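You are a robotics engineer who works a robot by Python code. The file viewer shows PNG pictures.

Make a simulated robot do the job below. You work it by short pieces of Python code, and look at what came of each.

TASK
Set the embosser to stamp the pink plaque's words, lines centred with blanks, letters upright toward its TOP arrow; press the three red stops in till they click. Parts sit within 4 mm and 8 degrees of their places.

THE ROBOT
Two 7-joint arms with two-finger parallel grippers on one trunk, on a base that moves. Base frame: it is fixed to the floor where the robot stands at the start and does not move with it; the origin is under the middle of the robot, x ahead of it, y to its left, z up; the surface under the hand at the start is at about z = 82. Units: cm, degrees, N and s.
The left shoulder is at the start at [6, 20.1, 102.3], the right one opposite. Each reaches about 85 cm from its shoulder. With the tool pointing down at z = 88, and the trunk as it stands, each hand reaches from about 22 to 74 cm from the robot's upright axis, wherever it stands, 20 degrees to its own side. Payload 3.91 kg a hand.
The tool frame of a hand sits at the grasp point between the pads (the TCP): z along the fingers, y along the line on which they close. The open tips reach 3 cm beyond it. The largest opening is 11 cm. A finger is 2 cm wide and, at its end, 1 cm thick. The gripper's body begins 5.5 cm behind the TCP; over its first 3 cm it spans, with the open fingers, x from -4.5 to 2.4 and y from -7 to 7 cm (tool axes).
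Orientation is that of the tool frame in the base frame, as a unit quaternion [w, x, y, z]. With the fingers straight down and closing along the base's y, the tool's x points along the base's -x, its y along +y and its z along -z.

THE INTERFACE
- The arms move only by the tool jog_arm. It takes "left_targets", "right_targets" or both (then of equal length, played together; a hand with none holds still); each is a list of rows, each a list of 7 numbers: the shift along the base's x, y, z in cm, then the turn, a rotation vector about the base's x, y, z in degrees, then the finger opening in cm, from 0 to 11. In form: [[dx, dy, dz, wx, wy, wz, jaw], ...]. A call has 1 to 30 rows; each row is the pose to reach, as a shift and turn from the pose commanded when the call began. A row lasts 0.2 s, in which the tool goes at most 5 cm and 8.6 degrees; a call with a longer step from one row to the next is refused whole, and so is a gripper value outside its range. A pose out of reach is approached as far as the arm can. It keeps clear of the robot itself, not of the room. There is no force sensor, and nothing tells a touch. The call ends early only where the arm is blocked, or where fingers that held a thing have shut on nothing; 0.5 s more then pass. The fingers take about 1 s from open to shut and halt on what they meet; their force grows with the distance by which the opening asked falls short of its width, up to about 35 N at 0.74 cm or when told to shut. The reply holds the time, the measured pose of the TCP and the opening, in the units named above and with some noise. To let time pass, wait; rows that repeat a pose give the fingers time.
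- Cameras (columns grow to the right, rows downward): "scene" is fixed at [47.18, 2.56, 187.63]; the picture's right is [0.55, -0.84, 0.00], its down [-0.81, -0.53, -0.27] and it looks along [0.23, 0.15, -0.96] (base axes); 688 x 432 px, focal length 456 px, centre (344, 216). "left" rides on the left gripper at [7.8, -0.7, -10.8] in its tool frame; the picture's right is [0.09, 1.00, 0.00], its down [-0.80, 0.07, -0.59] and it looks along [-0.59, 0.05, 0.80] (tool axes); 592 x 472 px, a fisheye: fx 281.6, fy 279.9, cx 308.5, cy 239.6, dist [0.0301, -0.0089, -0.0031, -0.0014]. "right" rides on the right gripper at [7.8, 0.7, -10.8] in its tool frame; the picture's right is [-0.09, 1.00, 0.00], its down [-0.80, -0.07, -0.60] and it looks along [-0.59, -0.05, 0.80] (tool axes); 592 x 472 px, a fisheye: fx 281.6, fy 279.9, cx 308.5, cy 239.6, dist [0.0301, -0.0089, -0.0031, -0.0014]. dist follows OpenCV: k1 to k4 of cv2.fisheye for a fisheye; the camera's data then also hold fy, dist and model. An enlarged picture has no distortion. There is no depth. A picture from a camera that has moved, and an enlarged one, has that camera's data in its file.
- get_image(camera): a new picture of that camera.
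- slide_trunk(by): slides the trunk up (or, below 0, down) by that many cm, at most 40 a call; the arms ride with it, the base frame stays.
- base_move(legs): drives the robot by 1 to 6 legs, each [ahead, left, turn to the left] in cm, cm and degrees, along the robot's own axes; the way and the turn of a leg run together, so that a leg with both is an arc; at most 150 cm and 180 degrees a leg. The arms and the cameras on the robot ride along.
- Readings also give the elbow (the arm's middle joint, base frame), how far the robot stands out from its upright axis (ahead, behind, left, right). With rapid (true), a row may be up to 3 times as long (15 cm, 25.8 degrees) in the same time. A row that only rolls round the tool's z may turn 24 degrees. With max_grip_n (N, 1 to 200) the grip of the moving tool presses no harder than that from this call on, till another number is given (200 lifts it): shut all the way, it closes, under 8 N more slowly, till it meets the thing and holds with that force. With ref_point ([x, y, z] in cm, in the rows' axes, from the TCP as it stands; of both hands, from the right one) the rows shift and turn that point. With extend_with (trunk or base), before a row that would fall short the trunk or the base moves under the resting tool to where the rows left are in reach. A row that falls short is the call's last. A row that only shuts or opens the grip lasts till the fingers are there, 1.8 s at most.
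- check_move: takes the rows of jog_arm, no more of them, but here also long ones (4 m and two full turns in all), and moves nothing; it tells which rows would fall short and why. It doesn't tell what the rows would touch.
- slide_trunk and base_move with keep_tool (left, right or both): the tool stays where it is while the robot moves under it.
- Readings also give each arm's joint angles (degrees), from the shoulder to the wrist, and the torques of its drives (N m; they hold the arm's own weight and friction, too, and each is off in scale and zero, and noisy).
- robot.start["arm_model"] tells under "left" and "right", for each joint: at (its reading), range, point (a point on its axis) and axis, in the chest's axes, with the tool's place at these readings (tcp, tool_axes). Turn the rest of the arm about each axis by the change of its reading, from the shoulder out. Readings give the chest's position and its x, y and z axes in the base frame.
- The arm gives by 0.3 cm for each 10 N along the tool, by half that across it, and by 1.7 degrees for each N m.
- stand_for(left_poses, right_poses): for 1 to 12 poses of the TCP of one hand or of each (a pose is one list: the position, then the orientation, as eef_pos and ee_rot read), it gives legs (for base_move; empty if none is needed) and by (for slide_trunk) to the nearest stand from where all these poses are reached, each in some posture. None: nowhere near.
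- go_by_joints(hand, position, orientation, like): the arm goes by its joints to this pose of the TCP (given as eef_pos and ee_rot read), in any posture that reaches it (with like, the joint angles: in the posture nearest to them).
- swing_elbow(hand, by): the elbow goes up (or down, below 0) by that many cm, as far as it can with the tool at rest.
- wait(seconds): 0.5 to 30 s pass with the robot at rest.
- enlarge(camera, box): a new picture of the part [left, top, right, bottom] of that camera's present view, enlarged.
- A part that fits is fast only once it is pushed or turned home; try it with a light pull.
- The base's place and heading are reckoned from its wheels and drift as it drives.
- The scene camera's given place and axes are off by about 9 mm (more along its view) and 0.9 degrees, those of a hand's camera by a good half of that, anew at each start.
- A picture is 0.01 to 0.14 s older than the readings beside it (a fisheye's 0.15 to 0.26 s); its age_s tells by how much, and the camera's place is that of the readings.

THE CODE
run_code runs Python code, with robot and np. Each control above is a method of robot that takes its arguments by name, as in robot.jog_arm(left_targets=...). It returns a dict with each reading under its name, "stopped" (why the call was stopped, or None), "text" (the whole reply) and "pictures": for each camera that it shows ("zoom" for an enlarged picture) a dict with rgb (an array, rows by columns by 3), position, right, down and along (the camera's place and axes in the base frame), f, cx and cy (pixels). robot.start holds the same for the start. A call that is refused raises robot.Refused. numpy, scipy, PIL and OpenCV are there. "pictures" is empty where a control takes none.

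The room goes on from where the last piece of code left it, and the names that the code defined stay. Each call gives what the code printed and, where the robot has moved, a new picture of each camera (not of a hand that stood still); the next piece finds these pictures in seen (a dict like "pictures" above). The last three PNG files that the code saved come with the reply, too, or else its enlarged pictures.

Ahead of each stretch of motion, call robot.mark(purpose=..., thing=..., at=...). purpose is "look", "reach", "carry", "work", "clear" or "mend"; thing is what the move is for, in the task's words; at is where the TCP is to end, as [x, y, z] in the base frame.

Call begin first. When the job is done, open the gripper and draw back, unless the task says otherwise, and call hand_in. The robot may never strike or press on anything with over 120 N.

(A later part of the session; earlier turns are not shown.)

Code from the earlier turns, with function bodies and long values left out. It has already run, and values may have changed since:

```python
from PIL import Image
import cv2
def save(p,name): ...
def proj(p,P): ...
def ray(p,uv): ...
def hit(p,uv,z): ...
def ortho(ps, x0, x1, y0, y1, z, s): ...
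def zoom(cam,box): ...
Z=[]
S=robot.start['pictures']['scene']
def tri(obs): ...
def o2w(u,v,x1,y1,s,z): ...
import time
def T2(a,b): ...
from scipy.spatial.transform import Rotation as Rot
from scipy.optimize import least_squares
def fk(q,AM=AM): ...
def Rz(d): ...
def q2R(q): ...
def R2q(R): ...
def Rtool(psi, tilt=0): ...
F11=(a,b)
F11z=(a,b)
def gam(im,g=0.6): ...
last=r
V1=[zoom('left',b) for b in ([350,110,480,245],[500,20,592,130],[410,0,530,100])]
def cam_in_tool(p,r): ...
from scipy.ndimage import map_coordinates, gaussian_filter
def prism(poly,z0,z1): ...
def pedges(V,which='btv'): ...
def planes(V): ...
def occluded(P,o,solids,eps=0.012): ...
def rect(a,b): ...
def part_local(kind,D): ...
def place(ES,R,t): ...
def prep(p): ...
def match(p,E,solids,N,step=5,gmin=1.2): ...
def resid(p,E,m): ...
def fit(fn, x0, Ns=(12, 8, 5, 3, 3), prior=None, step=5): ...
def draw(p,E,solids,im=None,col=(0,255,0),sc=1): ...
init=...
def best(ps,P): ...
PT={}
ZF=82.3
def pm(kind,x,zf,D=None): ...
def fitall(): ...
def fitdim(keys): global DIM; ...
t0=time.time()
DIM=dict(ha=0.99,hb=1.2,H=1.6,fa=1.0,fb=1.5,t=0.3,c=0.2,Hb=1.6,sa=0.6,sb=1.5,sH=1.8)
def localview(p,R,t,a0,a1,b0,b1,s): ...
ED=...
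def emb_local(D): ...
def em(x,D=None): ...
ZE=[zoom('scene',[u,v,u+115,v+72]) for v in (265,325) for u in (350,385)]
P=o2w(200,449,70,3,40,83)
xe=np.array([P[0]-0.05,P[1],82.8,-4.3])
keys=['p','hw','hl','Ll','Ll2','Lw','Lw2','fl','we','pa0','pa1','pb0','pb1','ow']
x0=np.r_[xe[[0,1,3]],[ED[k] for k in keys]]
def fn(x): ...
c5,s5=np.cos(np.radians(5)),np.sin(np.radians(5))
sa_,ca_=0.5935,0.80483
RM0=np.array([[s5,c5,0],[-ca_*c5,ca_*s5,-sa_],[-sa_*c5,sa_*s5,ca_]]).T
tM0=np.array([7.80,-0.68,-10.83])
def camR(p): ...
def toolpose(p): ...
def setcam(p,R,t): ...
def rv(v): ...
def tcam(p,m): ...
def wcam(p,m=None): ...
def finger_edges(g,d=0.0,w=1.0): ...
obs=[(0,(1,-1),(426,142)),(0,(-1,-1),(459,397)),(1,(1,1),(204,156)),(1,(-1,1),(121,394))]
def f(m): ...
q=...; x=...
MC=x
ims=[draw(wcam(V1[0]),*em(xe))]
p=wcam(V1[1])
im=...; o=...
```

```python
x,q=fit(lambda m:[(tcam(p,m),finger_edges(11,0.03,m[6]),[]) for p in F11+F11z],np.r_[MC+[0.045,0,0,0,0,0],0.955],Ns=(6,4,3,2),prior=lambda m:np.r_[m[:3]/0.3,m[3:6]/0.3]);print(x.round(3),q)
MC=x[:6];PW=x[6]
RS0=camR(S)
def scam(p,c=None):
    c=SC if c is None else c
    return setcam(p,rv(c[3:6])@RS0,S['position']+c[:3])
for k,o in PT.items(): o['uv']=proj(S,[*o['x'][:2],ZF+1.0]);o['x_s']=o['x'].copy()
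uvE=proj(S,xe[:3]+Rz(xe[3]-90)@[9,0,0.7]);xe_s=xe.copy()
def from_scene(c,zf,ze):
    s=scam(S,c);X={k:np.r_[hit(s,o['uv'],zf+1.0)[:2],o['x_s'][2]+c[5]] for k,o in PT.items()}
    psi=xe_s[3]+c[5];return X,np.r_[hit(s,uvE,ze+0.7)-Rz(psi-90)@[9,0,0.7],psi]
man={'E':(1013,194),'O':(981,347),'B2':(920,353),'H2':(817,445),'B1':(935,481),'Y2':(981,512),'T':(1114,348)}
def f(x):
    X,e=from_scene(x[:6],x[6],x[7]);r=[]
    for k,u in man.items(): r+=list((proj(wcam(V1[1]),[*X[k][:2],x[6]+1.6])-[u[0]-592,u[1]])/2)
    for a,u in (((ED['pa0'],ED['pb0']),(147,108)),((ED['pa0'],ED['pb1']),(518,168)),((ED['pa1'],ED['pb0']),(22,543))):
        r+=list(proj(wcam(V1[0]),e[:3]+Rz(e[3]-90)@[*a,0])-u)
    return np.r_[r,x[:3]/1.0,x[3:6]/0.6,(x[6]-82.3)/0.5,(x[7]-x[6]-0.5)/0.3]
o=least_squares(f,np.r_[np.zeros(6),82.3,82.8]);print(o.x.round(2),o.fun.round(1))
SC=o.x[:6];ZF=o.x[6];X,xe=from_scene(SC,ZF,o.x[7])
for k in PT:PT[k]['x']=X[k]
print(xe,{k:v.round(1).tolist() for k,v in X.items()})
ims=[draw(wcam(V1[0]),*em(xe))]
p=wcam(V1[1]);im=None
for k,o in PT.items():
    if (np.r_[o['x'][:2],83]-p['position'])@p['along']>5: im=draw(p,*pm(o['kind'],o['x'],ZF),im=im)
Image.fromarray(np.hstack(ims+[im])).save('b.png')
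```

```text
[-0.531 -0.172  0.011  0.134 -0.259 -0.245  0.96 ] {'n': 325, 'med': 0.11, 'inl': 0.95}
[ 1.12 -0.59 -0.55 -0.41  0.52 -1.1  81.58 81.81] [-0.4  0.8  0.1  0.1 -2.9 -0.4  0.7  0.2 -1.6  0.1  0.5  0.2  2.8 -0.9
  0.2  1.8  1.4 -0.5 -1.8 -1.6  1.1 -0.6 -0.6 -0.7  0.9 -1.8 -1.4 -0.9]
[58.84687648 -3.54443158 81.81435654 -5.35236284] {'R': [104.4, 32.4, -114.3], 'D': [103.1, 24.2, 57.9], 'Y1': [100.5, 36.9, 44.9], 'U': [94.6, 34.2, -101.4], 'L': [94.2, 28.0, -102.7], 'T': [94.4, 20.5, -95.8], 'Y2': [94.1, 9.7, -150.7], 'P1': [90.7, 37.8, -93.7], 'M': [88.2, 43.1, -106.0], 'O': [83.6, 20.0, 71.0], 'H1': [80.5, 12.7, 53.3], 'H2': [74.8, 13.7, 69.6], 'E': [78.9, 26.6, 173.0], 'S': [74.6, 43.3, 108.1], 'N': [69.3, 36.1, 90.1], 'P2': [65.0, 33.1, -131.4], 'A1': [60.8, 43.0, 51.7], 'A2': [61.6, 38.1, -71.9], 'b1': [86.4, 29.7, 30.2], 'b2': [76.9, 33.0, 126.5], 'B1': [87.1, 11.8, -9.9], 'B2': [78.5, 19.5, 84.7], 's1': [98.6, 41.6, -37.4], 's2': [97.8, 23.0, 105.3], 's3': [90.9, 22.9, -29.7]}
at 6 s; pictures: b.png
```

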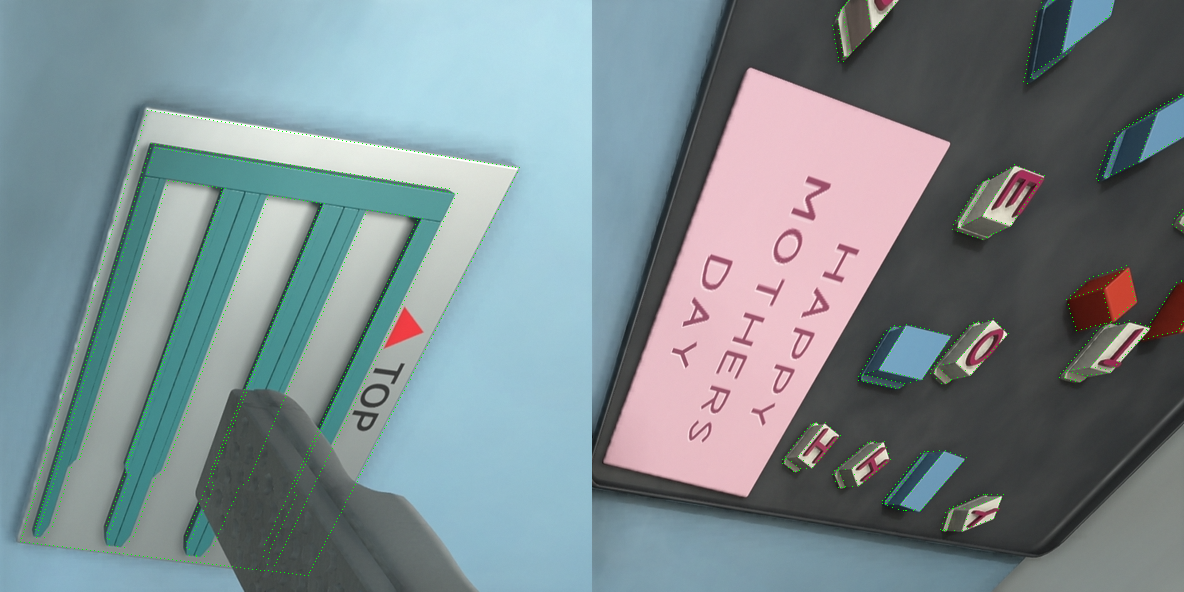

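```python
Rc,pc=toolpose(V1[0]);CMD=dict(p=pc.copy(),R=Rc.copy(),jaw=11.0)
def yaw_of(R):return np.degrees(np.arctan2(R[1,1],R[0,1]))
CMD['psi']=yaw_of(Rc);print(CMD)
LOG=[]
def rows_for(poses):
    return [[*map(float,p-CMD['p']),*map(float,np.degrees(Rot.from_matrix(R@CMD['R'].T).as_rotvec())),float(j)] for p,R,j in poses]
def send(poses,**kw):
    global last
    r=robot.jog_arm(left_targets=rows_for(poses),**kw);last=r
    p,R,j=poses[-1];CMD.update(p=np.array(p,float),R=R.copy(),jaw=j)
    pic=r['pictures'].get('left') or robot.get_image(camera='left')['pictures']['left']
    Ra,pa=toolpose(pic);CMD['act']=(Ra,pa);CMD['pic']=pic
    e=pa-CMD['p'];er=np.degrees(Rot.from_matrix(Ra@R.T).as_rotvec())
    LOG.append(dict(cmd=CMD['p'].copy(),R=R.copy(),act=pa,Ra=Ra,r={k:v for k,v in r.items() if k!='pictures'}))
    print('t',r['time'],'at',pa.round(2),'err',e.round(2),er.round(2),'gap',r['left_finger_gap'],'q',r['left_joint angles'],'stop',r['stopped'])
    if r['stopped'] or 'short' in r['text']: print(r['text']);raise RuntimeError('stopped')
    return r
def path(pts,R1,jaw=None,dpsi=None,vmax=4.6,wmax=8.3,rot=(0,1),jw=(0,0.6),blend=2.0,acc=1.6):
    # polyline through pts with rounded corners; the turn is spread over the share rot of the way
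    P=[CMD['p']]+[np.array(p,float) for p in pts];Q=[P[0]]
    for i in range(1,len(P)-1):
        a,b=P[i-1]-P[i],P[i+1]-P[i];la,lb=np.linalg.norm(a),np.linalg.norm(b)
        A=P[i]+a/la*min(blend if la<8 else 3*blend,la*.5);B=P[i]+b/lb*min(blend if lb<8 else 3*blend,lb*.5)
        Q+=[(1-t)**2*A+2*t*(1-t)*P[i]+t*t*B for t in np.linspace(0,1,12)]
    Q=np.array(Q+[P[-1]]);s=np.r_[0,np.cumsum(np.linalg.norm(np.diff(Q,axis=0),axis=1)+1e-9)];L=s[-1]
    R0_=CMD['R']
    if dpsi is None:dpsi=(yaw_of(R1)-yaw_of(R0_)+180)%360-180
    rest=Rot.from_matrix((Rz(dpsi)@R0_).T@R1).as_rotvec()
    u=np.linspace(0,1,801);X=np.stack([np.interp(u*L,s,Q[:,k]) for k in range(3)],1)
    fr=np.clip((u-rot[0])/(rot[1]-rot[0]),0,1);ang=np.hypot(dpsi,np.degrees(np.linalg.norm(rest)))
    c=np.r_[0,np.cumsum(np.maximum(np.diff(u)*L/vmax,np.diff(fr)*ang/wmax))];C=c[-1];a=acc/vmax
    v=np.minimum(1,np.sqrt(2*a*np.maximum(np.minimum(c,C-c),1e-9)));T=np.r_[0,np.cumsum(np.diff(c)/(0.5*(v[1:]+v[:-1])))]
    n=max(1,int(np.ceil(T[-1])));out=[];j0=CMD['jaw'];j1=j0 if jaw is None else jaw
    for i in range(1,n+1):
        ui=np.interp(i/n*T[-1],T,u);f=np.interp(ui,u,fr)
        out.append((np.array([np.interp(ui,u,X[:,k]) for k in range(3)]),Rz(dpsi*f)@R0_@Rot.from_rotvec(rest*f).as_matrix(),j0+(j1-j0)*np.clip((ui-jw[0])/(jw[1]-jw[0]),0,1)))
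    return out
x=PT['b2']['x'];tgt=np.array([x[0],x[1],90.5])
ps=path([[66,17,100],tgt],Rtool(x[2]),jaw=4.0,blend=5)
print(len(ps),robot.check_move(left_targets=rows_for(ps))['text'])
robot.mark(purpose='reach',thing='small blank',at=[float(x[0]),float(x[1]),86.0])
r=send(ps);print(r['text'])
```

```text
{'p': array([ 39.92564586,   0.87167405, 115.08930967]), 'R': array([[ 4.62265761e-02,  9.98930935e-01, -2.82537429e-04],
       [ 9.98926884e-01, -4.62257403e-02,  1.36077971e-03],
       [ 1.34626432e-03, -3.45139869e-04, -9.99995824e-01]]), 'jaw': 11.0, 'psi': np.float64(-2.649484195945091)}
19 every row is in reach
t 10.8 at [76.55 33.34 90.74] err [-0.3   0.37  0.24] [ 0.03  0.09 -0.07] gap 4.11 q [48.6, 15.7, -56.3, 100.8, 21.7, 52.1, 16.6] stop None
time: 10.8
left_eef_pos: [76.57, 33.35, 90.72]
left_ee_rot: [-0.002, -0.312, 0.95, 0.002]
left_finger_gap: 4.11
left_joint angles: [48.6, 15.7, -56.3, 100.8, 21.7, 52.1, 16.6]
left_joint torques: [-0.34, -14.36, -2.01, -3.09, 0.08, 0.0, -0.05]
left_elbow: [53.16, 25.07, 130.57]
right_eef_pos: [9.36, -5.18, 108.96]
right_ee_rot: [-0.002, 0.723, 0.691, 0.0]
right_finger_gap: 11.0
right_joint angles: [-34.2, 26.8, -3.8, 81.4, -15.6, 82.6, 34.2]
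right_joint torques: [-4.42, -11.08, 1.55, -7.05, 0.15, -0.01, -0.01]
right_elbow: [-6.98, 21.33, 133.65]
left joints allow a turn about the tool's z of: [200.0, -190.0]
trunk travel left (down, up): [-46.7, 12.3]
robot x, y, heading: [16.26, 38.62, -92.4]
stands out: [49.5, 28.7, 66.0, 29.7]
chest position: [16.3, 38.72, 102.24]
chest axes: [[-0.0447, -0.999, -0.001], [0.999, -0.0447, -0.0011], [0.001, -0.001, 1.0]]
at 11 s; pictures: scene, left
```

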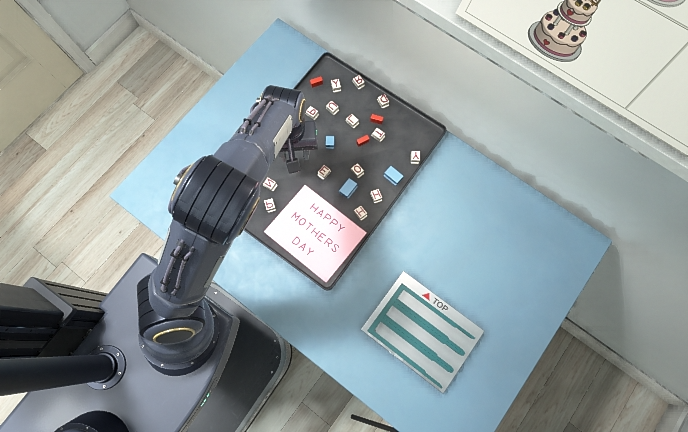

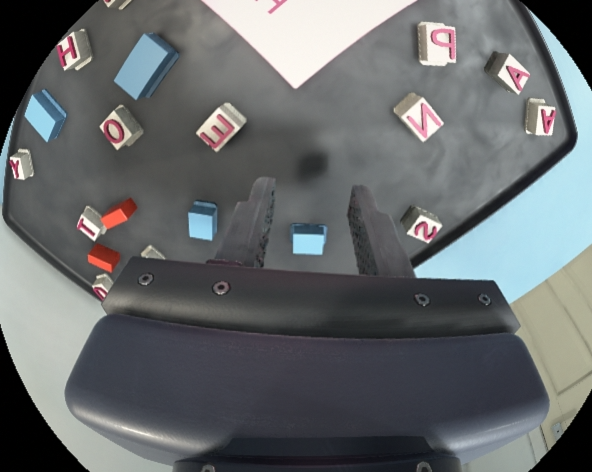

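```python
def hz(P,rad=2.4,minb=50):
    p=wcam(CMD['pic']);P=np.array(P,float);u=proj(p,P);d=np.linalg.norm(P-p['position']);h=max(minb/2,rad/d*290)
    b=[max(0,u[0]-h),max(0,u[1]-h),min(592,u[0]+h),min(472,u[1]+h)]
    z=zoom('left',b);z['gap']=last['left_finger_gap'];return z
def grip_solids(p,g=None):
    R,t=toolpose(p);g=p.get('gap',11) if g is None else g;So=[]
    for s in(-1,1):
        So.append(prism([(-1.1,s*(g/2-.1)),(1.1,s*(g/2-.1)),(1.1,s*(g/2+1.2)),(-1.1,s*(g/2+1.2))],-6,3.08))
        So.append(prism([(-1.1,s*(g/2-.1)),(1.1,s*(g/2-.1)),(1.1,s*(g/2+1.8)),(-1.1,s*(g/2+1.8))],-6,1))
    So.append(prism([(-4.5,-7),(2.6,-7),(2.6,7),(-4.5,7)],-9,-5.4))
    return [V@R.T+t for V in So]
OBS=[]
for k in ('b2','b1','E','O','B2','N','S','P2','A2','A1','T','s3','H1','B1'):
    OBS.append((k,hz([*PT[k]['x'][:2],ZF+0.8],3.2,40)))
F4=[zoom('left',[200,165,310,275]),zoom('left',[320,175,430,285])]
ims=[cv2.resize(draw(wcam(p),*pm(PT[k]['kind'],PT[k]['x'],ZF)),(400,400),interpolation=cv2.INTER_AREA) for k,p in OBS[:12]]
Image.fromarray(np.vstack([np.hstack(ims[i:i+4]) for i in (0,4,8)])).save('a.png')
Image.fromarray(gam(np.hstack([draw(tcam(p,MC),finger_edges(4.05,0.03,PW),[]) for p in F4]))).save('b.png')
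```

```text
at 11 s; pictures: a.png, b.png
```

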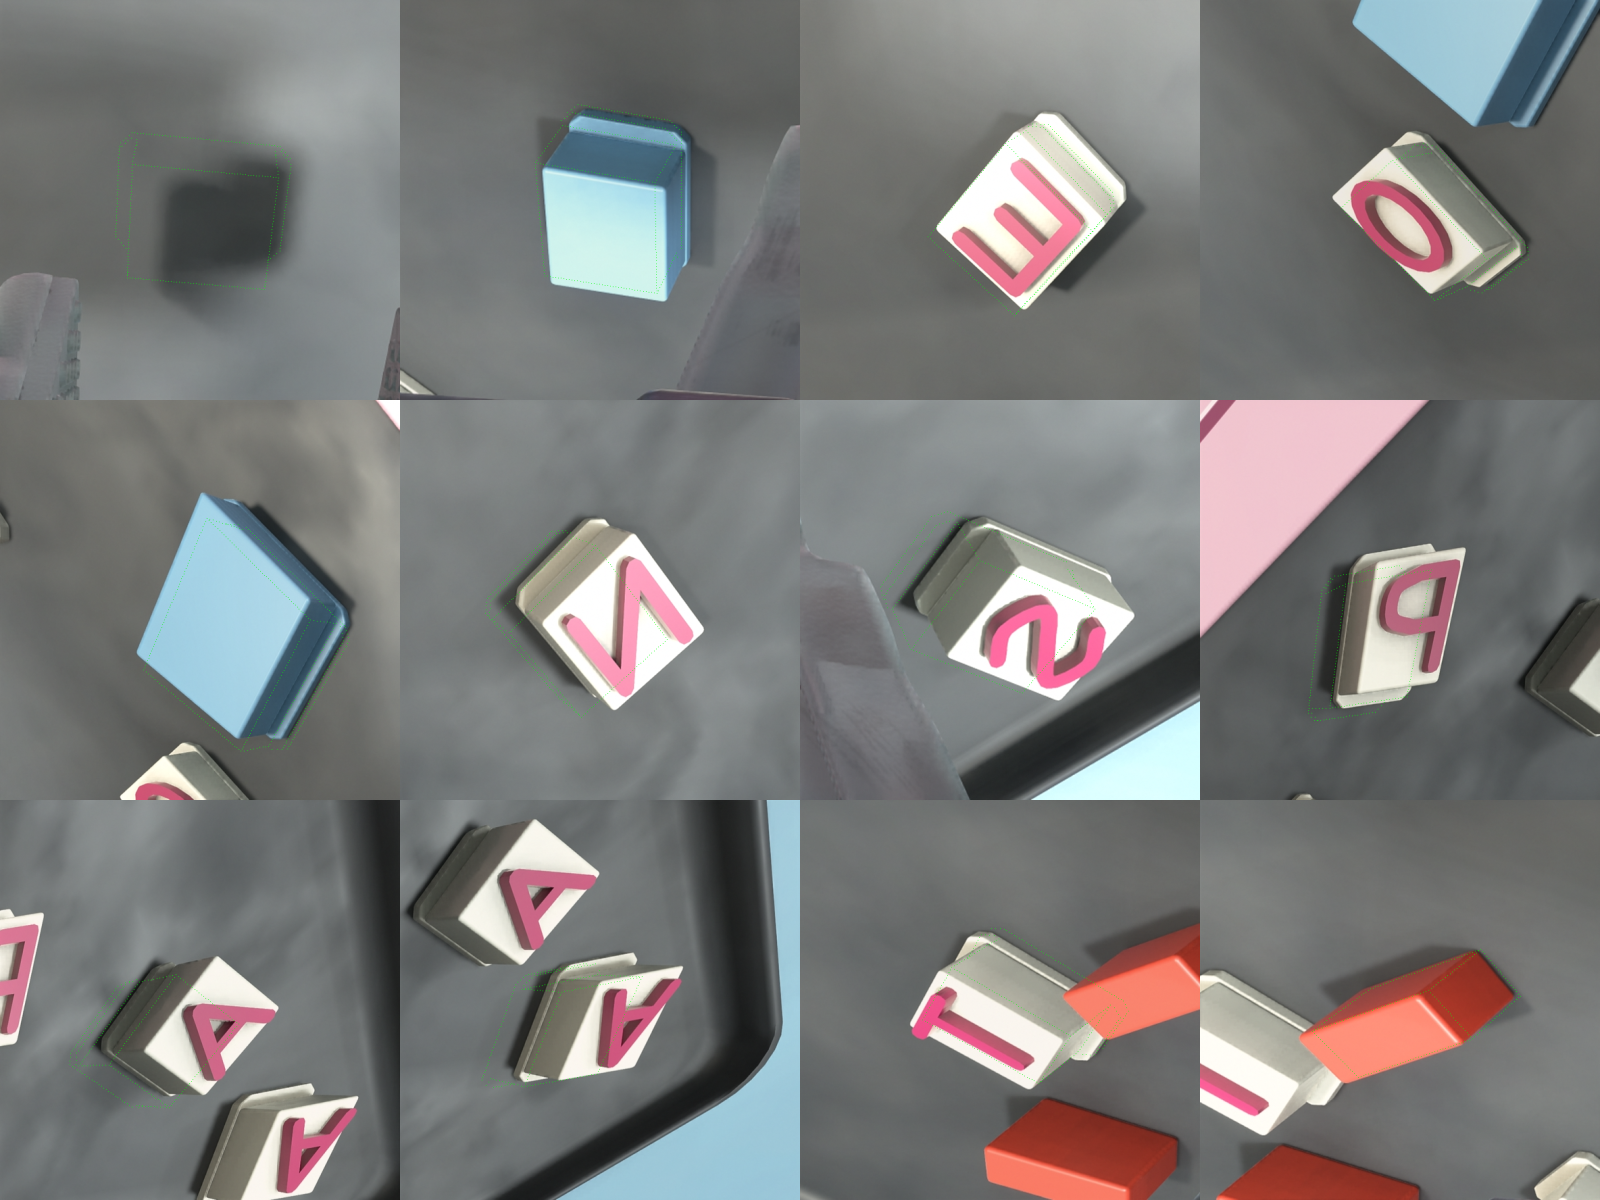

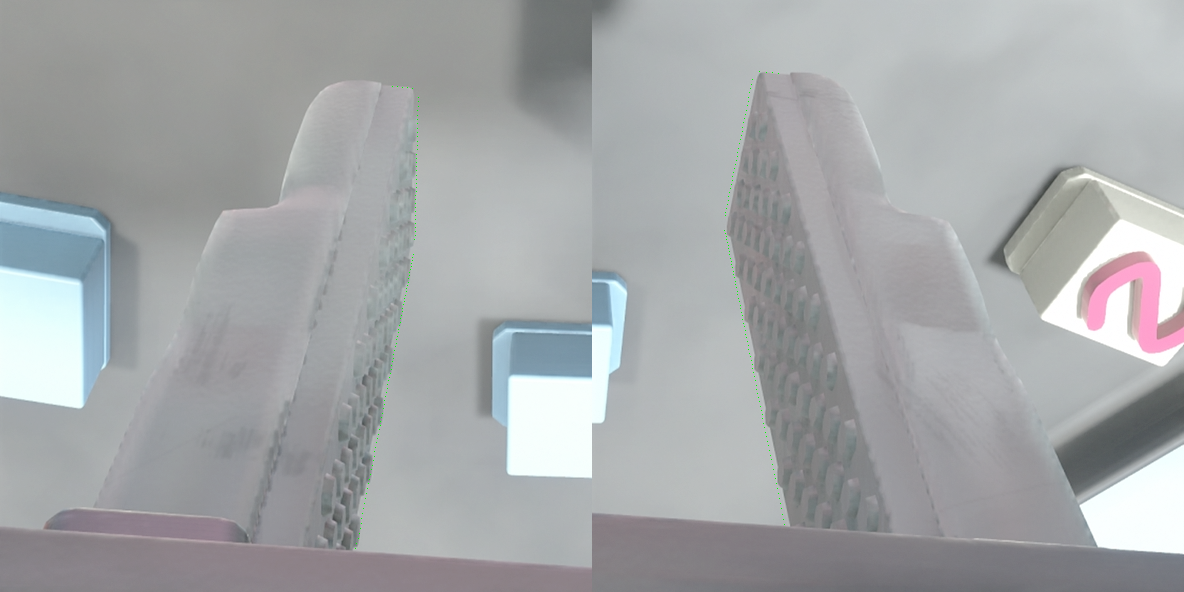

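```python
p=robot.get_image(camera='left')['pictures']['left']
P=hit(wcam(p),[309,242],83.9);print(P)
z=zoom('left',[240,130,390,280]);z2=zoom('scene',[215,60,425,200])
save(z,'a.png');save(z2,'b.png')
```

```text
[81.19746865 37.22385042 83.9       ]
at 11 s; pictures: a.png, b.png
```

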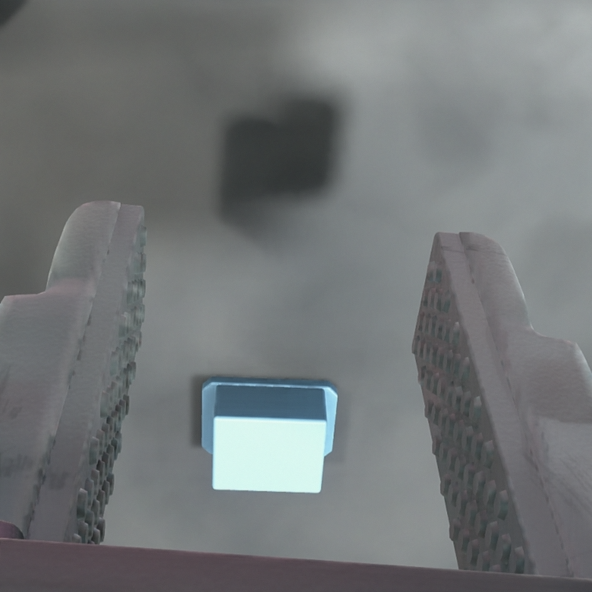

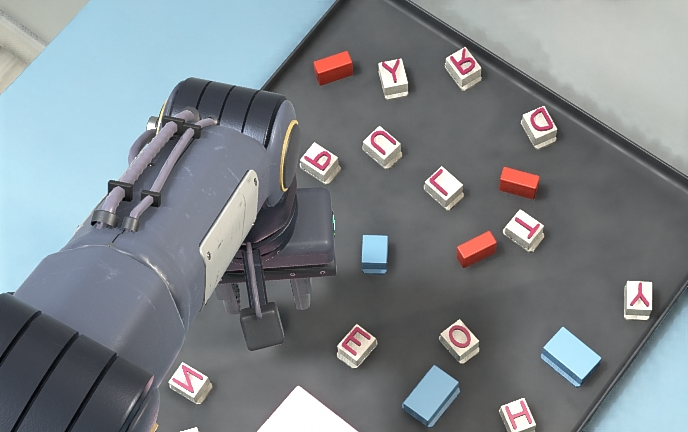

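```python
def small(p,k):
    key='sm%d'%k
    if key not in p:
        q={a:b for a,b in p.items() if a!='fl' and not a.startswith('sm')};h,w=p['rgb'].shape[:2]
        q['rgb']=cv2.resize(p['rgb'],(w//k,h//k),interpolation=cv2.INTER_AREA);q['f']=p['f']/k
        q['cx']=(p['cx']+.5)/k-.5;q['cy']=(p['cy']+.5)/k-.5;prep(q);p[key]=q
    return p[key]
OBS=[o for o in OBS if o[0]!='b2']
def fn(x,k=4):
    X,e=from_scene(x[:6],x[6],82.8);loc={a:part_local(a,DIM) for a in ('L','B1','B2','stop')}
    return [(wcam(small(p,k) if k>1 else p),*place(loc[PT[n]['kind']],Rz(X[n][2]-90),np.r_[X[n][:2],x[6]])) for n,p in OBS]
pr=lambda x:np.r_[x[:3]/1.0,x[3:6]/0.6]
x,q=fit(fn,np.r_[SC+[0,0.2,0,0,0,0],82.2],Ns=(10,8,6,4,3,2),prior=pr,step=3);print(x.round(3),q)
x,q=fit(lambda x:fn(x,1),x,Ns=(6,4,3),prior=pr,step=10);print(x.round(3),q)
ims=[cv2.resize(draw(*a)[100:500,100:500],(400,400)) for a in fn(x,1)[:12]]
Image.fromarray(np.vstack([np.hstack(ims[i:i+4]) for i in (0,4,8)])).save('a.png')
xba=x
```

```text
[-4.3600e-01 -8.3800e-01 -5.3600e-01 -1.4700e-01 -5.3000e-02 -1.2300e+00
  8.2182e+01] {'n': 1059, 'med': 0.35, 'inl': 0.93}
[-3.1700e-01 -9.6300e-01 -7.2500e-01 -6.2000e-02 -2.0000e-02 -1.1980e+00
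  8.2198e+01] {'n': 1539, 'med': 0.81, 'inl': 0.66}
at 11 s; pictures: a.png
```

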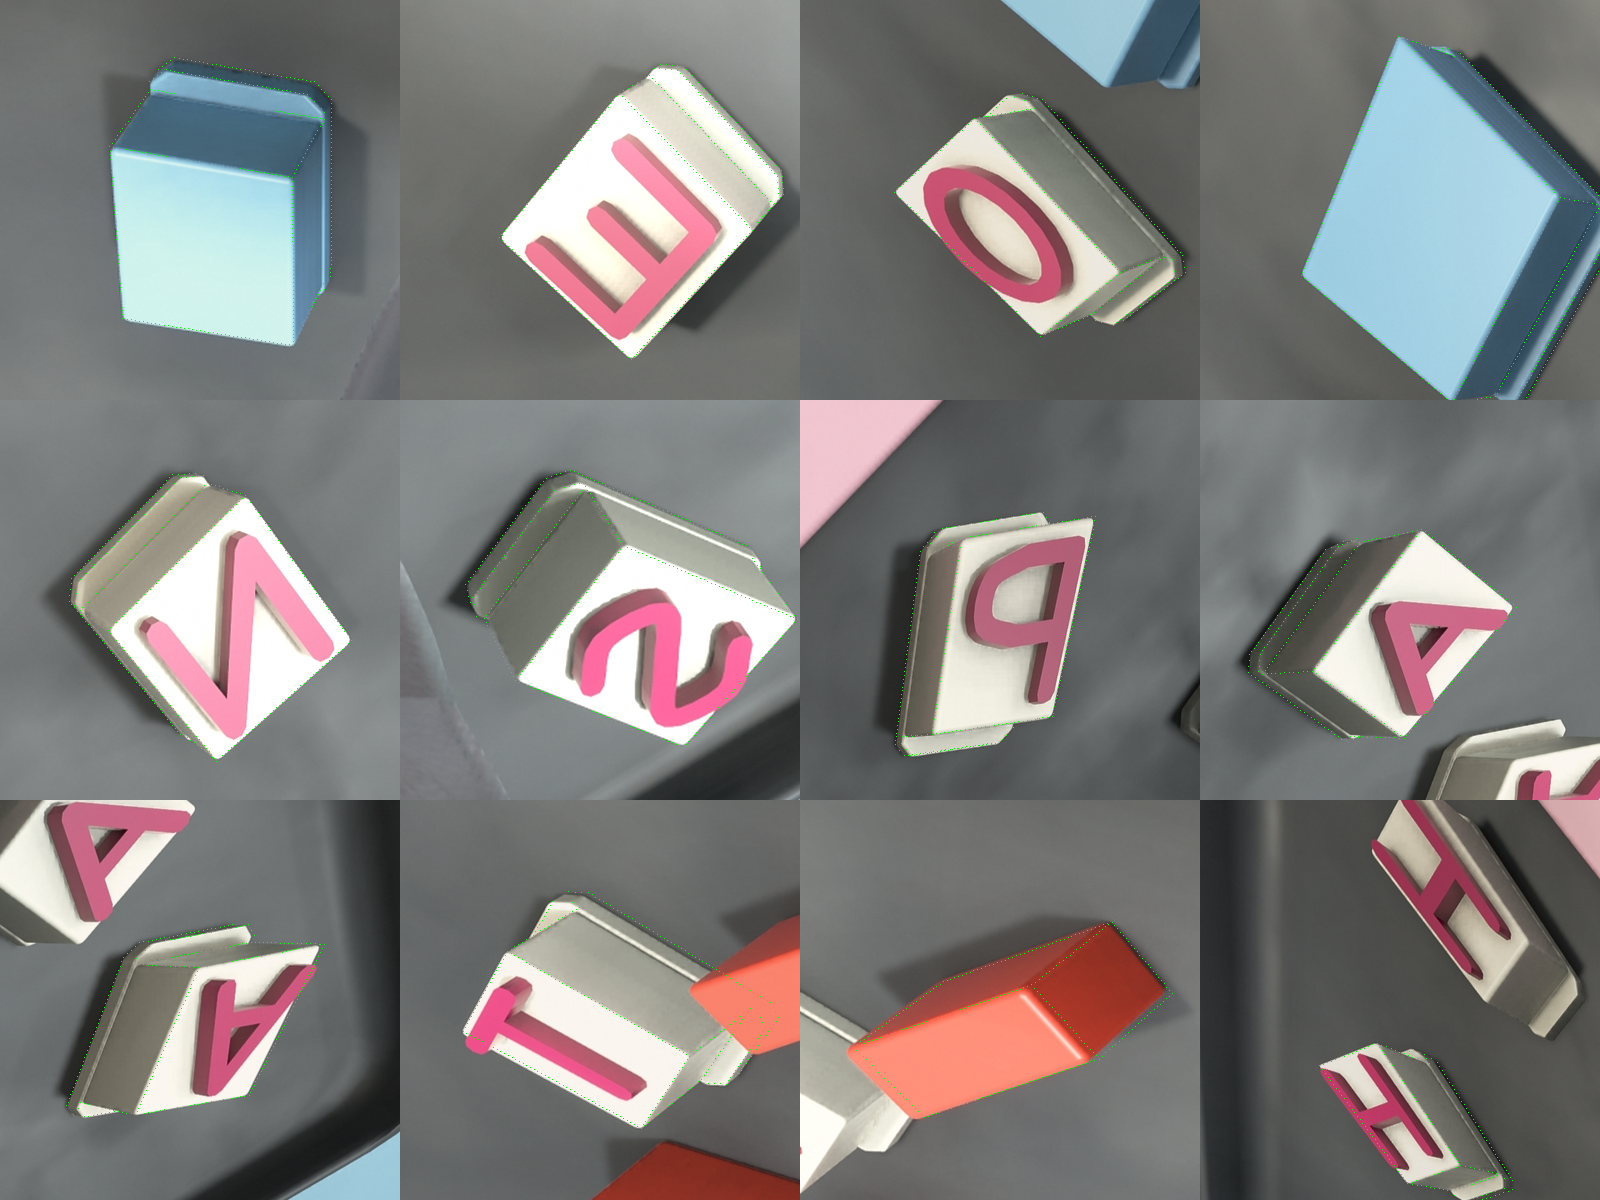

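```python
SC=xba[:6];ZF=xba[6];X,xe=from_scene(SC,ZF,82.6)
for k in PT:PT[k]['x']=X[k]
# embosser height from the first side view
V1[0]['gap']=11
for z0 in (82.2,82.6,83.0):
    def fn(x,k=2):
        E,So=em(x);return [(wcam(small(V1[0],k)),E,So+grip_solids(V1[0]))]
    x,q=fit(fn,from_scene(SC,ZF,z0)[1],Ns=(6,5,4,3,2),step=4);print(from_scene(SC,ZF,z0)[1].round(2),x.round(2),q)
```

```text
[58.34 -3.24 82.2  -5.45] [58.69 -3.46 81.97 -5.6 ] {'n': 651, 'med': 0.29, 'inl': 0.93}
[58.3  -3.18 82.6  -5.45] [58.69 -3.46 81.97 -5.6 ] {'n': 651, 'med': 0.29, 'inl': 0.93}
[58.26 -3.13 83.   -5.45] [58.69 -3.46 81.97 -5.6 ] {'n': 651, 'med': 0.29, 'inl': 0.93}
at 11 s; pictures: none, as the robot has not moved
```

```python
xeV=x.copy()
class PV:
    def __init__(s):s.sl={};s.x0=[];s.mu=[];s.sg=[]
    def add(s,n,v,sg,mu=None):
        v=np.atleast_1d(np.array(v,float));s.sl[n]=slice(len(s.x0),len(s.x0)+len(v));s.x0+=list(v)
        s.mu+=list(v if mu is None else np.broadcast_to(mu,v.shape));s.sg+=list(np.broadcast_to(sg,v.shape))
    def get(s,x):return {n:x[i] for n,i in s.sl.items()}
    def prior(s,x):return (x-np.array(s.mu))/np.array(s.sg)
pv=PV();pv.add('SC',SC,[1,1,1,.6,.6,1.5],0);pv.add('MC',MC,0.4,0);pv.add('ZF',ZF,1)
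dk=['ha','hb','H','fa','fb','t','c','Hb','sa','sb','sH'];pv.add('D',[DIM[k] for k in dk],0.05)
pv.add('F',[0.03,PW,4.1],[0.03,0.05,0.05])
for n,p in OBS:pv.add(n,PT[n]['x'],[2,2,10])
def fn(x):
    g=pv.get(x);D=dict(zip(dk,g['D']));loc={a:part_local(a,D) for a in ('L','B1','B2','stop')};out=[]
    for n,p in OBS:
        M=place(loc[PT[n]['kind']],Rz(g[n][2]-90),np.r_[g[n][:2],g['ZF']])
        out+=[(wcam(small(p,2),g['MC']),*M),(scam(PT[n]['sp'],g['SC']),*M)]
    out+=[(tcam(p,g['MC']),finger_edges(11,*g['F'][:2]),[]) for p in F11+F11z]
    return out
t0=time.time();x,q=fit(fn,pv.x0,Ns=(3,2),prior=pv.prior,step=5);g=pv.get(x);print(q,time.time()-t0)
np.set_printoptions(suppress=True,precision=3,linewidth=150)
for n in ('SC','MC','ZF','D','F'):print(n,g[n])
SC=g['SC'];MC=g['MC'];ZF=float(g['ZF'][0]);FD=g['F']
def fn2(x,k=2):
    E,So=em(x);return [(wcam(small(V1[0],k)),E,So+grip_solids(V1[0]))]
x2,q=fit(fn2,xeV,Ns=(6,5,4,3,2),step=4);print(from_scene(SC,ZF,x2[2])[1].round(2),x2.round(2),q)
```

```text
{'n': 3089, 'med': 0.19, 'inl': 0.92} 2.783872365951538
SC [-0.122 -1.178 -0.481 -0.016  0.096 -1.079]
MC [-0.548 -0.225 -0.004 -0.013 -0.174 -0.342]
ZF [82.224]
D [0.997 1.203 1.533 0.995 1.519 0.262 0.195 1.538 0.594 1.488 1.91 ]
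F [0.034 0.961 4.1  ]
[58.37 -3.39 82.07 -5.33] [58.75 -3.37 82.07 -5.53] {'n': 651, 'med': 0.29, 'inl': 0.93}
at 11 s; pictures: none, as the robot has not moved
```

```python
VR=[zoom('right',[525,165,585,215]),zoom('right',[545,88,592,140]),zoom('right',[510,90,592,215])]
Image.fromarray(np.hstack([v['rgb'] for v in VR])).save('a.png')
def locate(k,x0=None,z=None,show=True,free_z=False,coarse=(10,7,5,3)):
    o=PT[k];x0=o['x'] if x0 is None else x0;z=ZF if z is None else z
    p=hz([x0[0],x0[1],z+0.8],3.6 if o['kind']=='B2' else 2.8,50);G=grip_solids(p)
    def fn(x,s):
        E,So=pm(o['kind'],x,x[3] if len(x)>3 else z);return [(wcam(small(p,s) if s>1 else p),E,So+G)]
    x,q=fit(lambda x:fn(x,4),x0,Ns=coarse,step=3)
    x,q=fit(lambda x:fn(x,2),x,Ns=(4,3,2),step=3)
    x4,q4=fit(lambda x:fn(x,2),np.r_[x,z],Ns=(3,2,2),step=3)
    print(k,'was',np.round(x0,2),'is',x.round(2),q,'free z',x4.round(2),q4)
    if free_z:x=x4
    if show:Image.fromarray(draw(*fn(x,1)[0])).save('loc.png')
    o['hp']=p;return x,q,x4
x,q,x4=locate('b2',np.array([81.25,37.27,122.]))
```

```text
b2 was [ 81.25  37.27 122.  ] is [ 81.45  37.39 129.24] {'n': 232, 'med': 0.41, 'inl': 0.98} free z [ 81.46  37.41 129.24  82.2 ] {'n': 232, 'med': 0.38, 'inl': 0.98}
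at 11 s; pictures: a.png, loc.png
```

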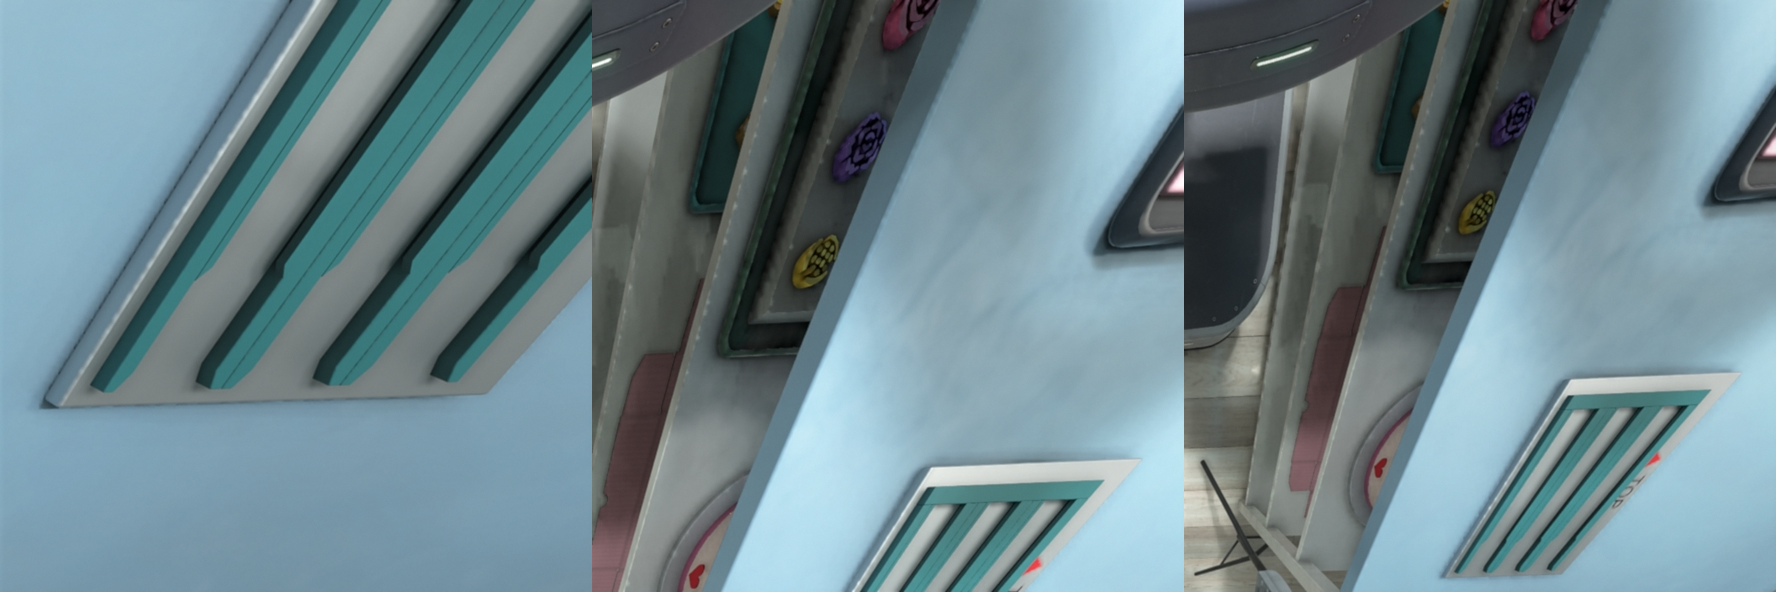

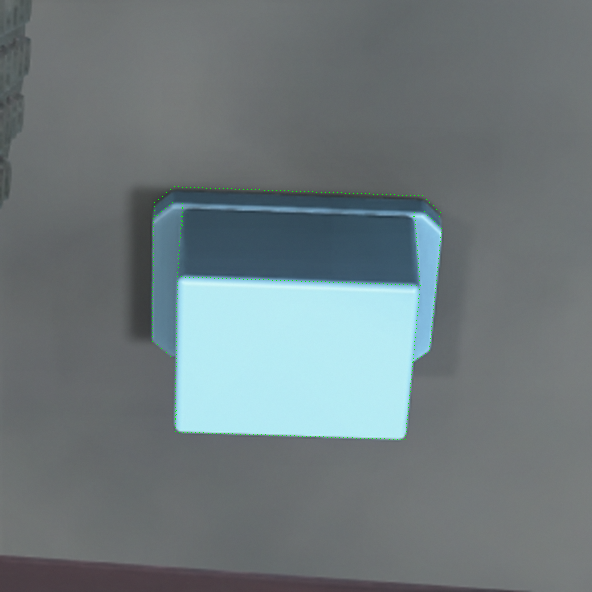

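```python
PT['b2']['x']=x
def ERR():
    Ra,pa=CMD['act'];return pa-CMD['p'],Ra@CMD['R'].T
def go(pts,R,jaw=None,extra=(),comp=1.0,**kw):
    e,eR=ERR()
    ps=path([np.array(p,float)-e*comp for p in pts],eR.T@R,jaw=jaw,**kw)
    for j in extra: ps.append((ps[-1][0],ps[-1][1],j))
    return ps
TIP=0.82
def grasp_pose(x,psi_t,tilt=0,off=0.15,zf=None,tip=None):
    # off: shift of the pads along the tile's a axis (toward the embosser's open end)
    R=Rtool(psi_t,tilt);zf=ZF if zf is None else zf;tip=TIP if tip is None else tip
    P=np.array([x[0],x[1],zf+tip+abs(np.sin(np.radians(tilt)))])+Rz(x[2]-90)[:,0]*off
    return P-3*R[:,2],R
P,R=grasp_pose(x,x[2]);print(P)
robot.mark(purpose='reach',thing='small blank',at=P.tolist())
r=send(go([P+[0,0,2.5],P],R,blend=1.2,acc=1.0))
x2,q,x4=locate('b2')
```

```text
[81.566 37.489 86.044]
t 12.4 at [81.66 37.4  86.01] err [-0.2   0.28  0.21] [ 0.26 -0.04 -0.13] gap 4.11 q [65.6, 29.1, -49.6, 90.3, 34.9, 54.0, 7.2] stop None
b2 was [ 81.45  37.39 129.24] is [ 81.51  37.32 129.  ] {'n': 246, 'med': 0.42, 'inl': 0.89} free z [ 81.55  37.36 129.08  82.12] {'n': 246, 'med': 0.22, 'inl': 0.96}
at 12 s; pictures: scene, left, loc.png
```

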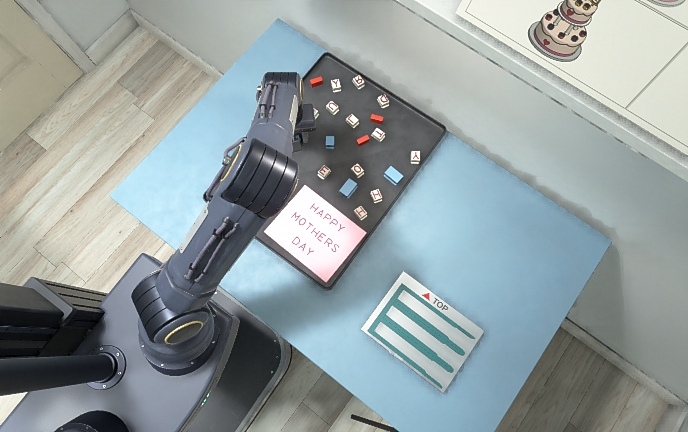

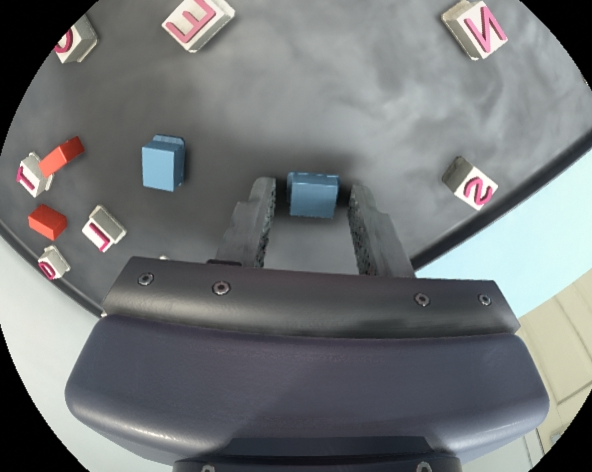

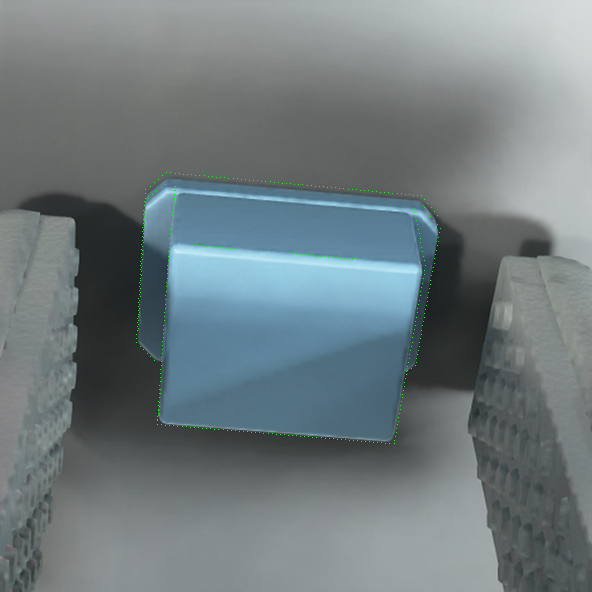

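```python
xe=np.array([58.6,-3.4,82.3,-5.5])
def eP(a,b,z,x=None):
    x=xe if x is None else x
    return x[:3]+Rz(x[3]-90)@np.array([a,b,z])
hp0=PT['b2']['hp']
r=send([(CMD['p'],CMD['R'],1.8)])
def held(k,flip=False,x0=None,show=True,tilt=0):
    # pose of the held part in the tool frame
    Ra,pa=CMD['act'];o=PT[k]
    p=hz(pa+Ra@[0,0,3.1],3.4 if o['kind']=='B2' else 2.4,50)
    g=last['left_finger_gap'];w=1.5 if o['kind']=='stop' else 1.2
    G=[prism([(-1.03,s*(w-.1)),(1.03,s*(w-.1)),(1.03,s*(w+1.2)),(-1.03,s*(w+1.2))],-6,3.03) for s in(-1,1)]
    R0=Rtool(90,tilt).T
    if x0 is None:x0=np.r_[0.15,0,3.85,0,0,0]
    def fn(x,s):
        E,So=place(part_local(o['kind'],DIM),rv(x[3:])@R0,x[:3]);return [(tcam(small(p,s) if s>1 else p,MC),E,So+G)]
    x,q=fit(lambda x:fn(x,4),x0,Ns=(6,4,3),step=3,prior=lambda x:(x-x0)/[.3,.1,.1,1,1,1])
    x,q=fit(lambda x:fn(x,2),x,Ns=(4,3,2),step=3,prior=lambda x:(x-x0)/[.3,.1,.1,1,2,1])
    print('held',k,x.round(2),q);o['held_p']=p
    if show:Image.fromarray(draw(*fn(x,1)[0])).save('held.png')
    return x,q
xh,q=held('b2')
```

```text
t 14.0 at [81.57 37.24 86.09] err [-0.29  0.12  0.29] [ 0.38  0.05 -0.07] gap 2.31 q [65.3, 29.1, -49.7, 90.3, 34.7, 54.1, 7.4] stop None
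held b2 [-0.11  0.02  3.96 -0.06 -1.41 -0.06] {'n': 154, 'med': 0.07, 'inl': 0.95}
at 14 s; pictures: scene, left, held.png
```

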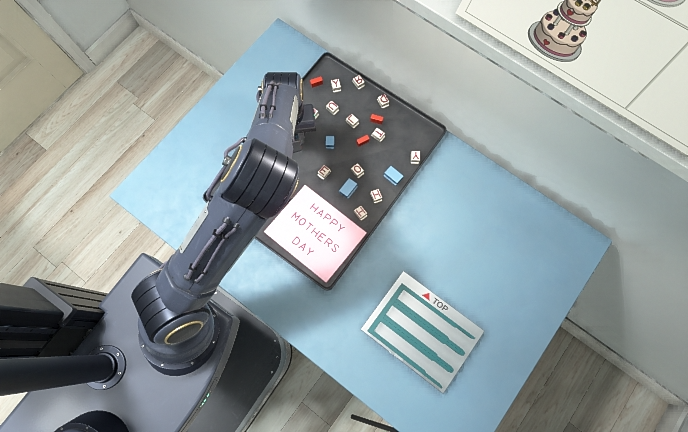

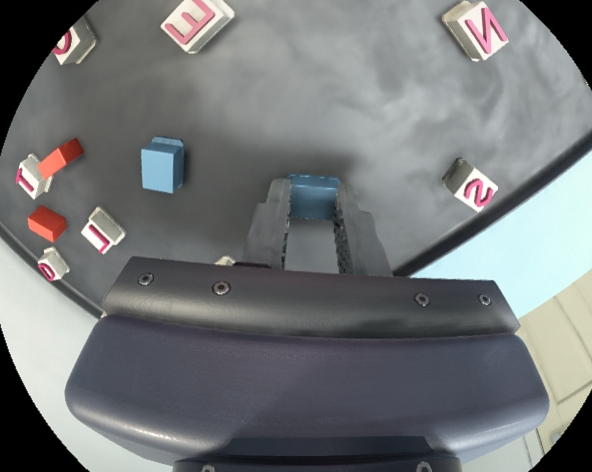

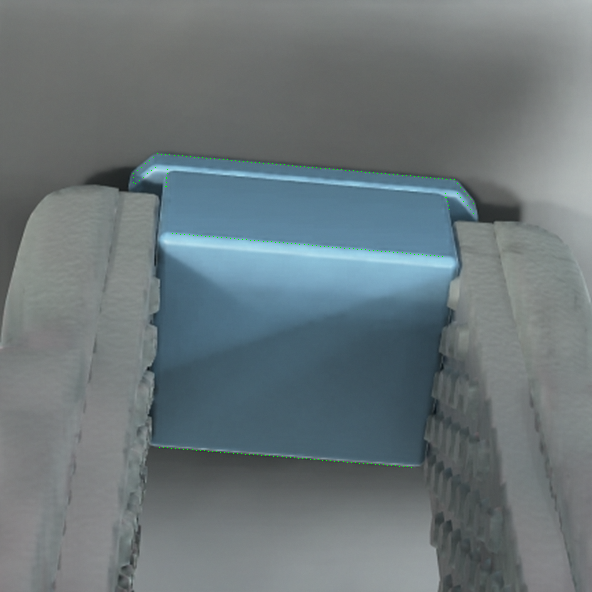

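```python
Ra,pa=CMD['act']
T=eP(16.3,ED['p'],3.95+2.2)
robot.mark(purpose='carry',thing='small blank',at=eP(16.3,ED['p'],3.95).tolist())
ps=go([pa+[0,0,6],T+[0,0,3.5],T],Rtool(xe[3]),rot=(0.05,0.92))
print(len(ps),robot.check_move(left_targets=rows_for(ps))['text'])
r=send(ps)
xh,q=held('b2')
VE=[zoom('left',[215,90,415,290]),zoom('left',[130,0,430,300])]
for v in VE:v['gap']=2.3
Image.fromarray(np.hstack([draw(wcam(v),*em(xe)) for v in VE])).save('a.png')
```

```text
22 every row is in reach
t 18.9 at [ 61.63 -20.1   88.21] err [-0.13  0.07  0.04] [-0.26  0.05  0.01] gap 2.31 q [16.6, 49.2, -19.4, 54.4, -2.9, 67.6, -30.5] stop None
held b2 [-0.13 -0.02  4.04  0.55 -1.14  0.17] {'n': 154, 'med': 0.07, 'inl': 0.97}
at 19 s; pictures: scene, left, held.png, a.png
```

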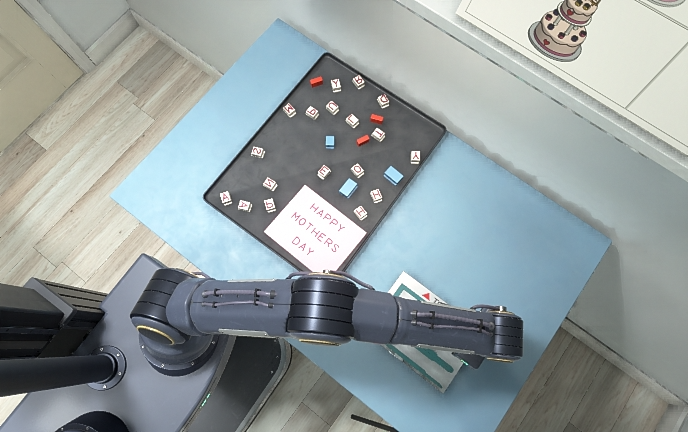

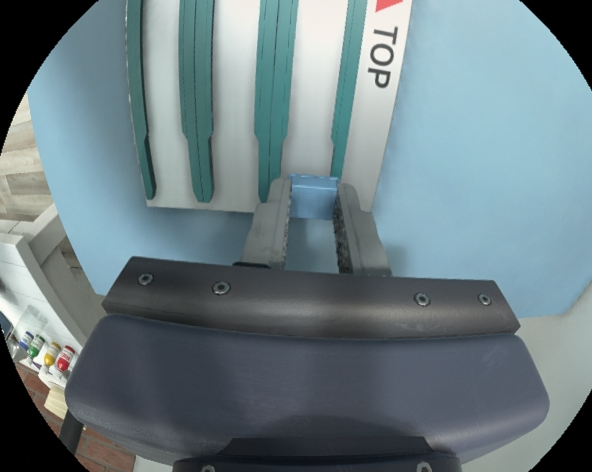

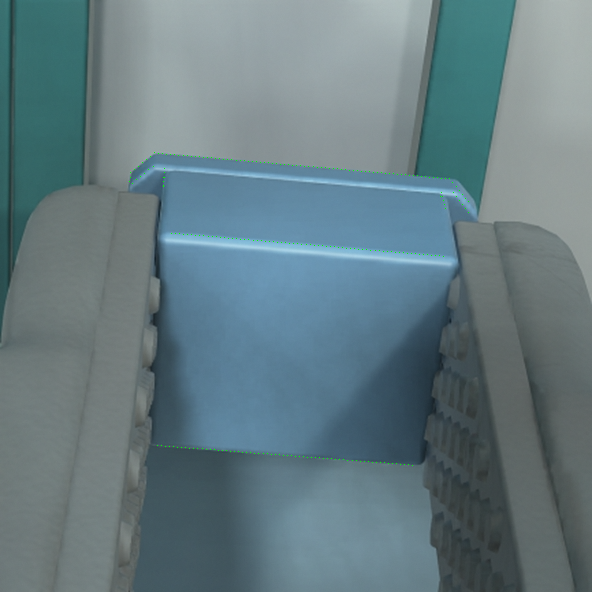

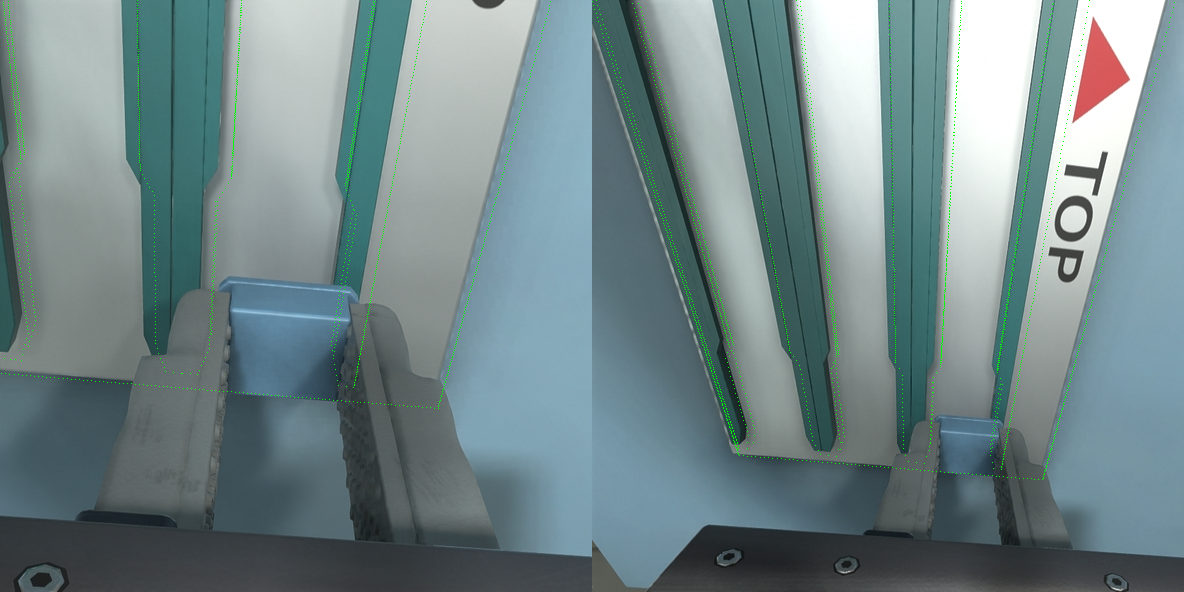

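```python
VE=[zoom('left',[215,70,415,270]),zoom('left',[110,90,250,230]),zoom('left',[120,0,420,20])]
for v in VE:v['gap']=2.3
def held_solid(p,ha=1.3):
    R,t=toolpose(p);return [prism(rect(ha,1.6),2.0,4.15)@R.T+t]
def fnE(x,s,views,D=None,extra=()):
    E,So=em(x,D);return [(wcam(small(v,s) if s>1 else v),E,So+grip_solids(v)+held_solid(v)+list(extra)) for v in views]
x,q=fit(lambda x:fnE(x,4,VE),xe+[-0.3,0.1,0,0],Ns=(5,4,3,2),step=4);print(x,q)
x,q=fit(lambda x:fnE(x,1,VE),x,Ns=(5,3),step=10);print(x,q)
ek=['p','hw','hl','h','hu','Ll','Ll2','Lw','Lw2','fl','we','pa0','pa1','pb0','pb1','ow'];ED['hu']=0.38;ED['h']=0.6
pv=PV();pv.add('x',x+[0,0,0.1,0],[1,1,1,2]);pv.add('D',[ED[k] for k in ek],0.1);pv.add('xs',from_scene(SC,ZF,x[2]+.1)[1][[0,1,3]],[1,1,2]);pv.add('tl',[0,0],0.3)
def fn(x):
    g=pv.get(x);D=dict(ED,**dict(zip(ek,g['D'])));Lc=emb_local(D)
    Rr=rv([*g['tl'],0])@Rz(g['x'][3]-90);c=np.array([16,0,0]);E,So=place(Lc,Rr,g['x'][:3]+Rz(g['x'][3]-90)@c-Rr@c)
    out=[(wcam(v),E,So+grip_solids(v)+held_solid(v)) for v in VE]
    M=place(Lc,Rz(g['xs'][2]-90),np.r_[g['xs'][:2],g['x'][2]])
    return out+[(scam(p),*M) for p in ZE]
x,q=fit(fn,pv.x0,Ns=(5,4,3,2),prior=pv.prior,step=8);g=pv.get(x);print(q,g['x'],g['xs'],g['tl'],dict(zip(ek,g['D'].round(3).tolist())))
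Image.fromarray(np.hstack([draw(*a) for a in fn(x)[:3]])).save('a.png')
a=zoom('left',[130,115,225,210]);b=zoom('left',[260,105,360,205])
Image.fromarray(gam(np.hstack([a['rgb'],b['rgb']]),0.8)).save('b.png')
```

```text
[58.317 -3.247 82.291 -5.417] {'n': 1053, 'med': 0.35, 'inl': 0.9}
[58.293 -3.22  82.343 -5.351] {'n': 1896, 'med': 0.44, 'inl': 0.94}
{'n': 4666, 'med': 0.2, 'inl': 0.95} [58.307 -3.136 82.386 -5.376] [58.346 -3.347 -5.349] [-0.034 -0.307] {'p': 4.454, 'hw': 1.563, 'hl': 1.257, 'h': 0.677, 'hu': 0.386, 'Ll': 13.811, 'Ll2': 14.351, 'Lw': 17.972, 'Lw2': 18.755, 'fl': 0.268, 'we': 1.183, 'pa0': -2.422, 'pa1': 19.729, 'pb0': -7.229, 'pb1': 9.195, 'ow': 2.208}
at 19 s; pictures: a.png, b.png
```

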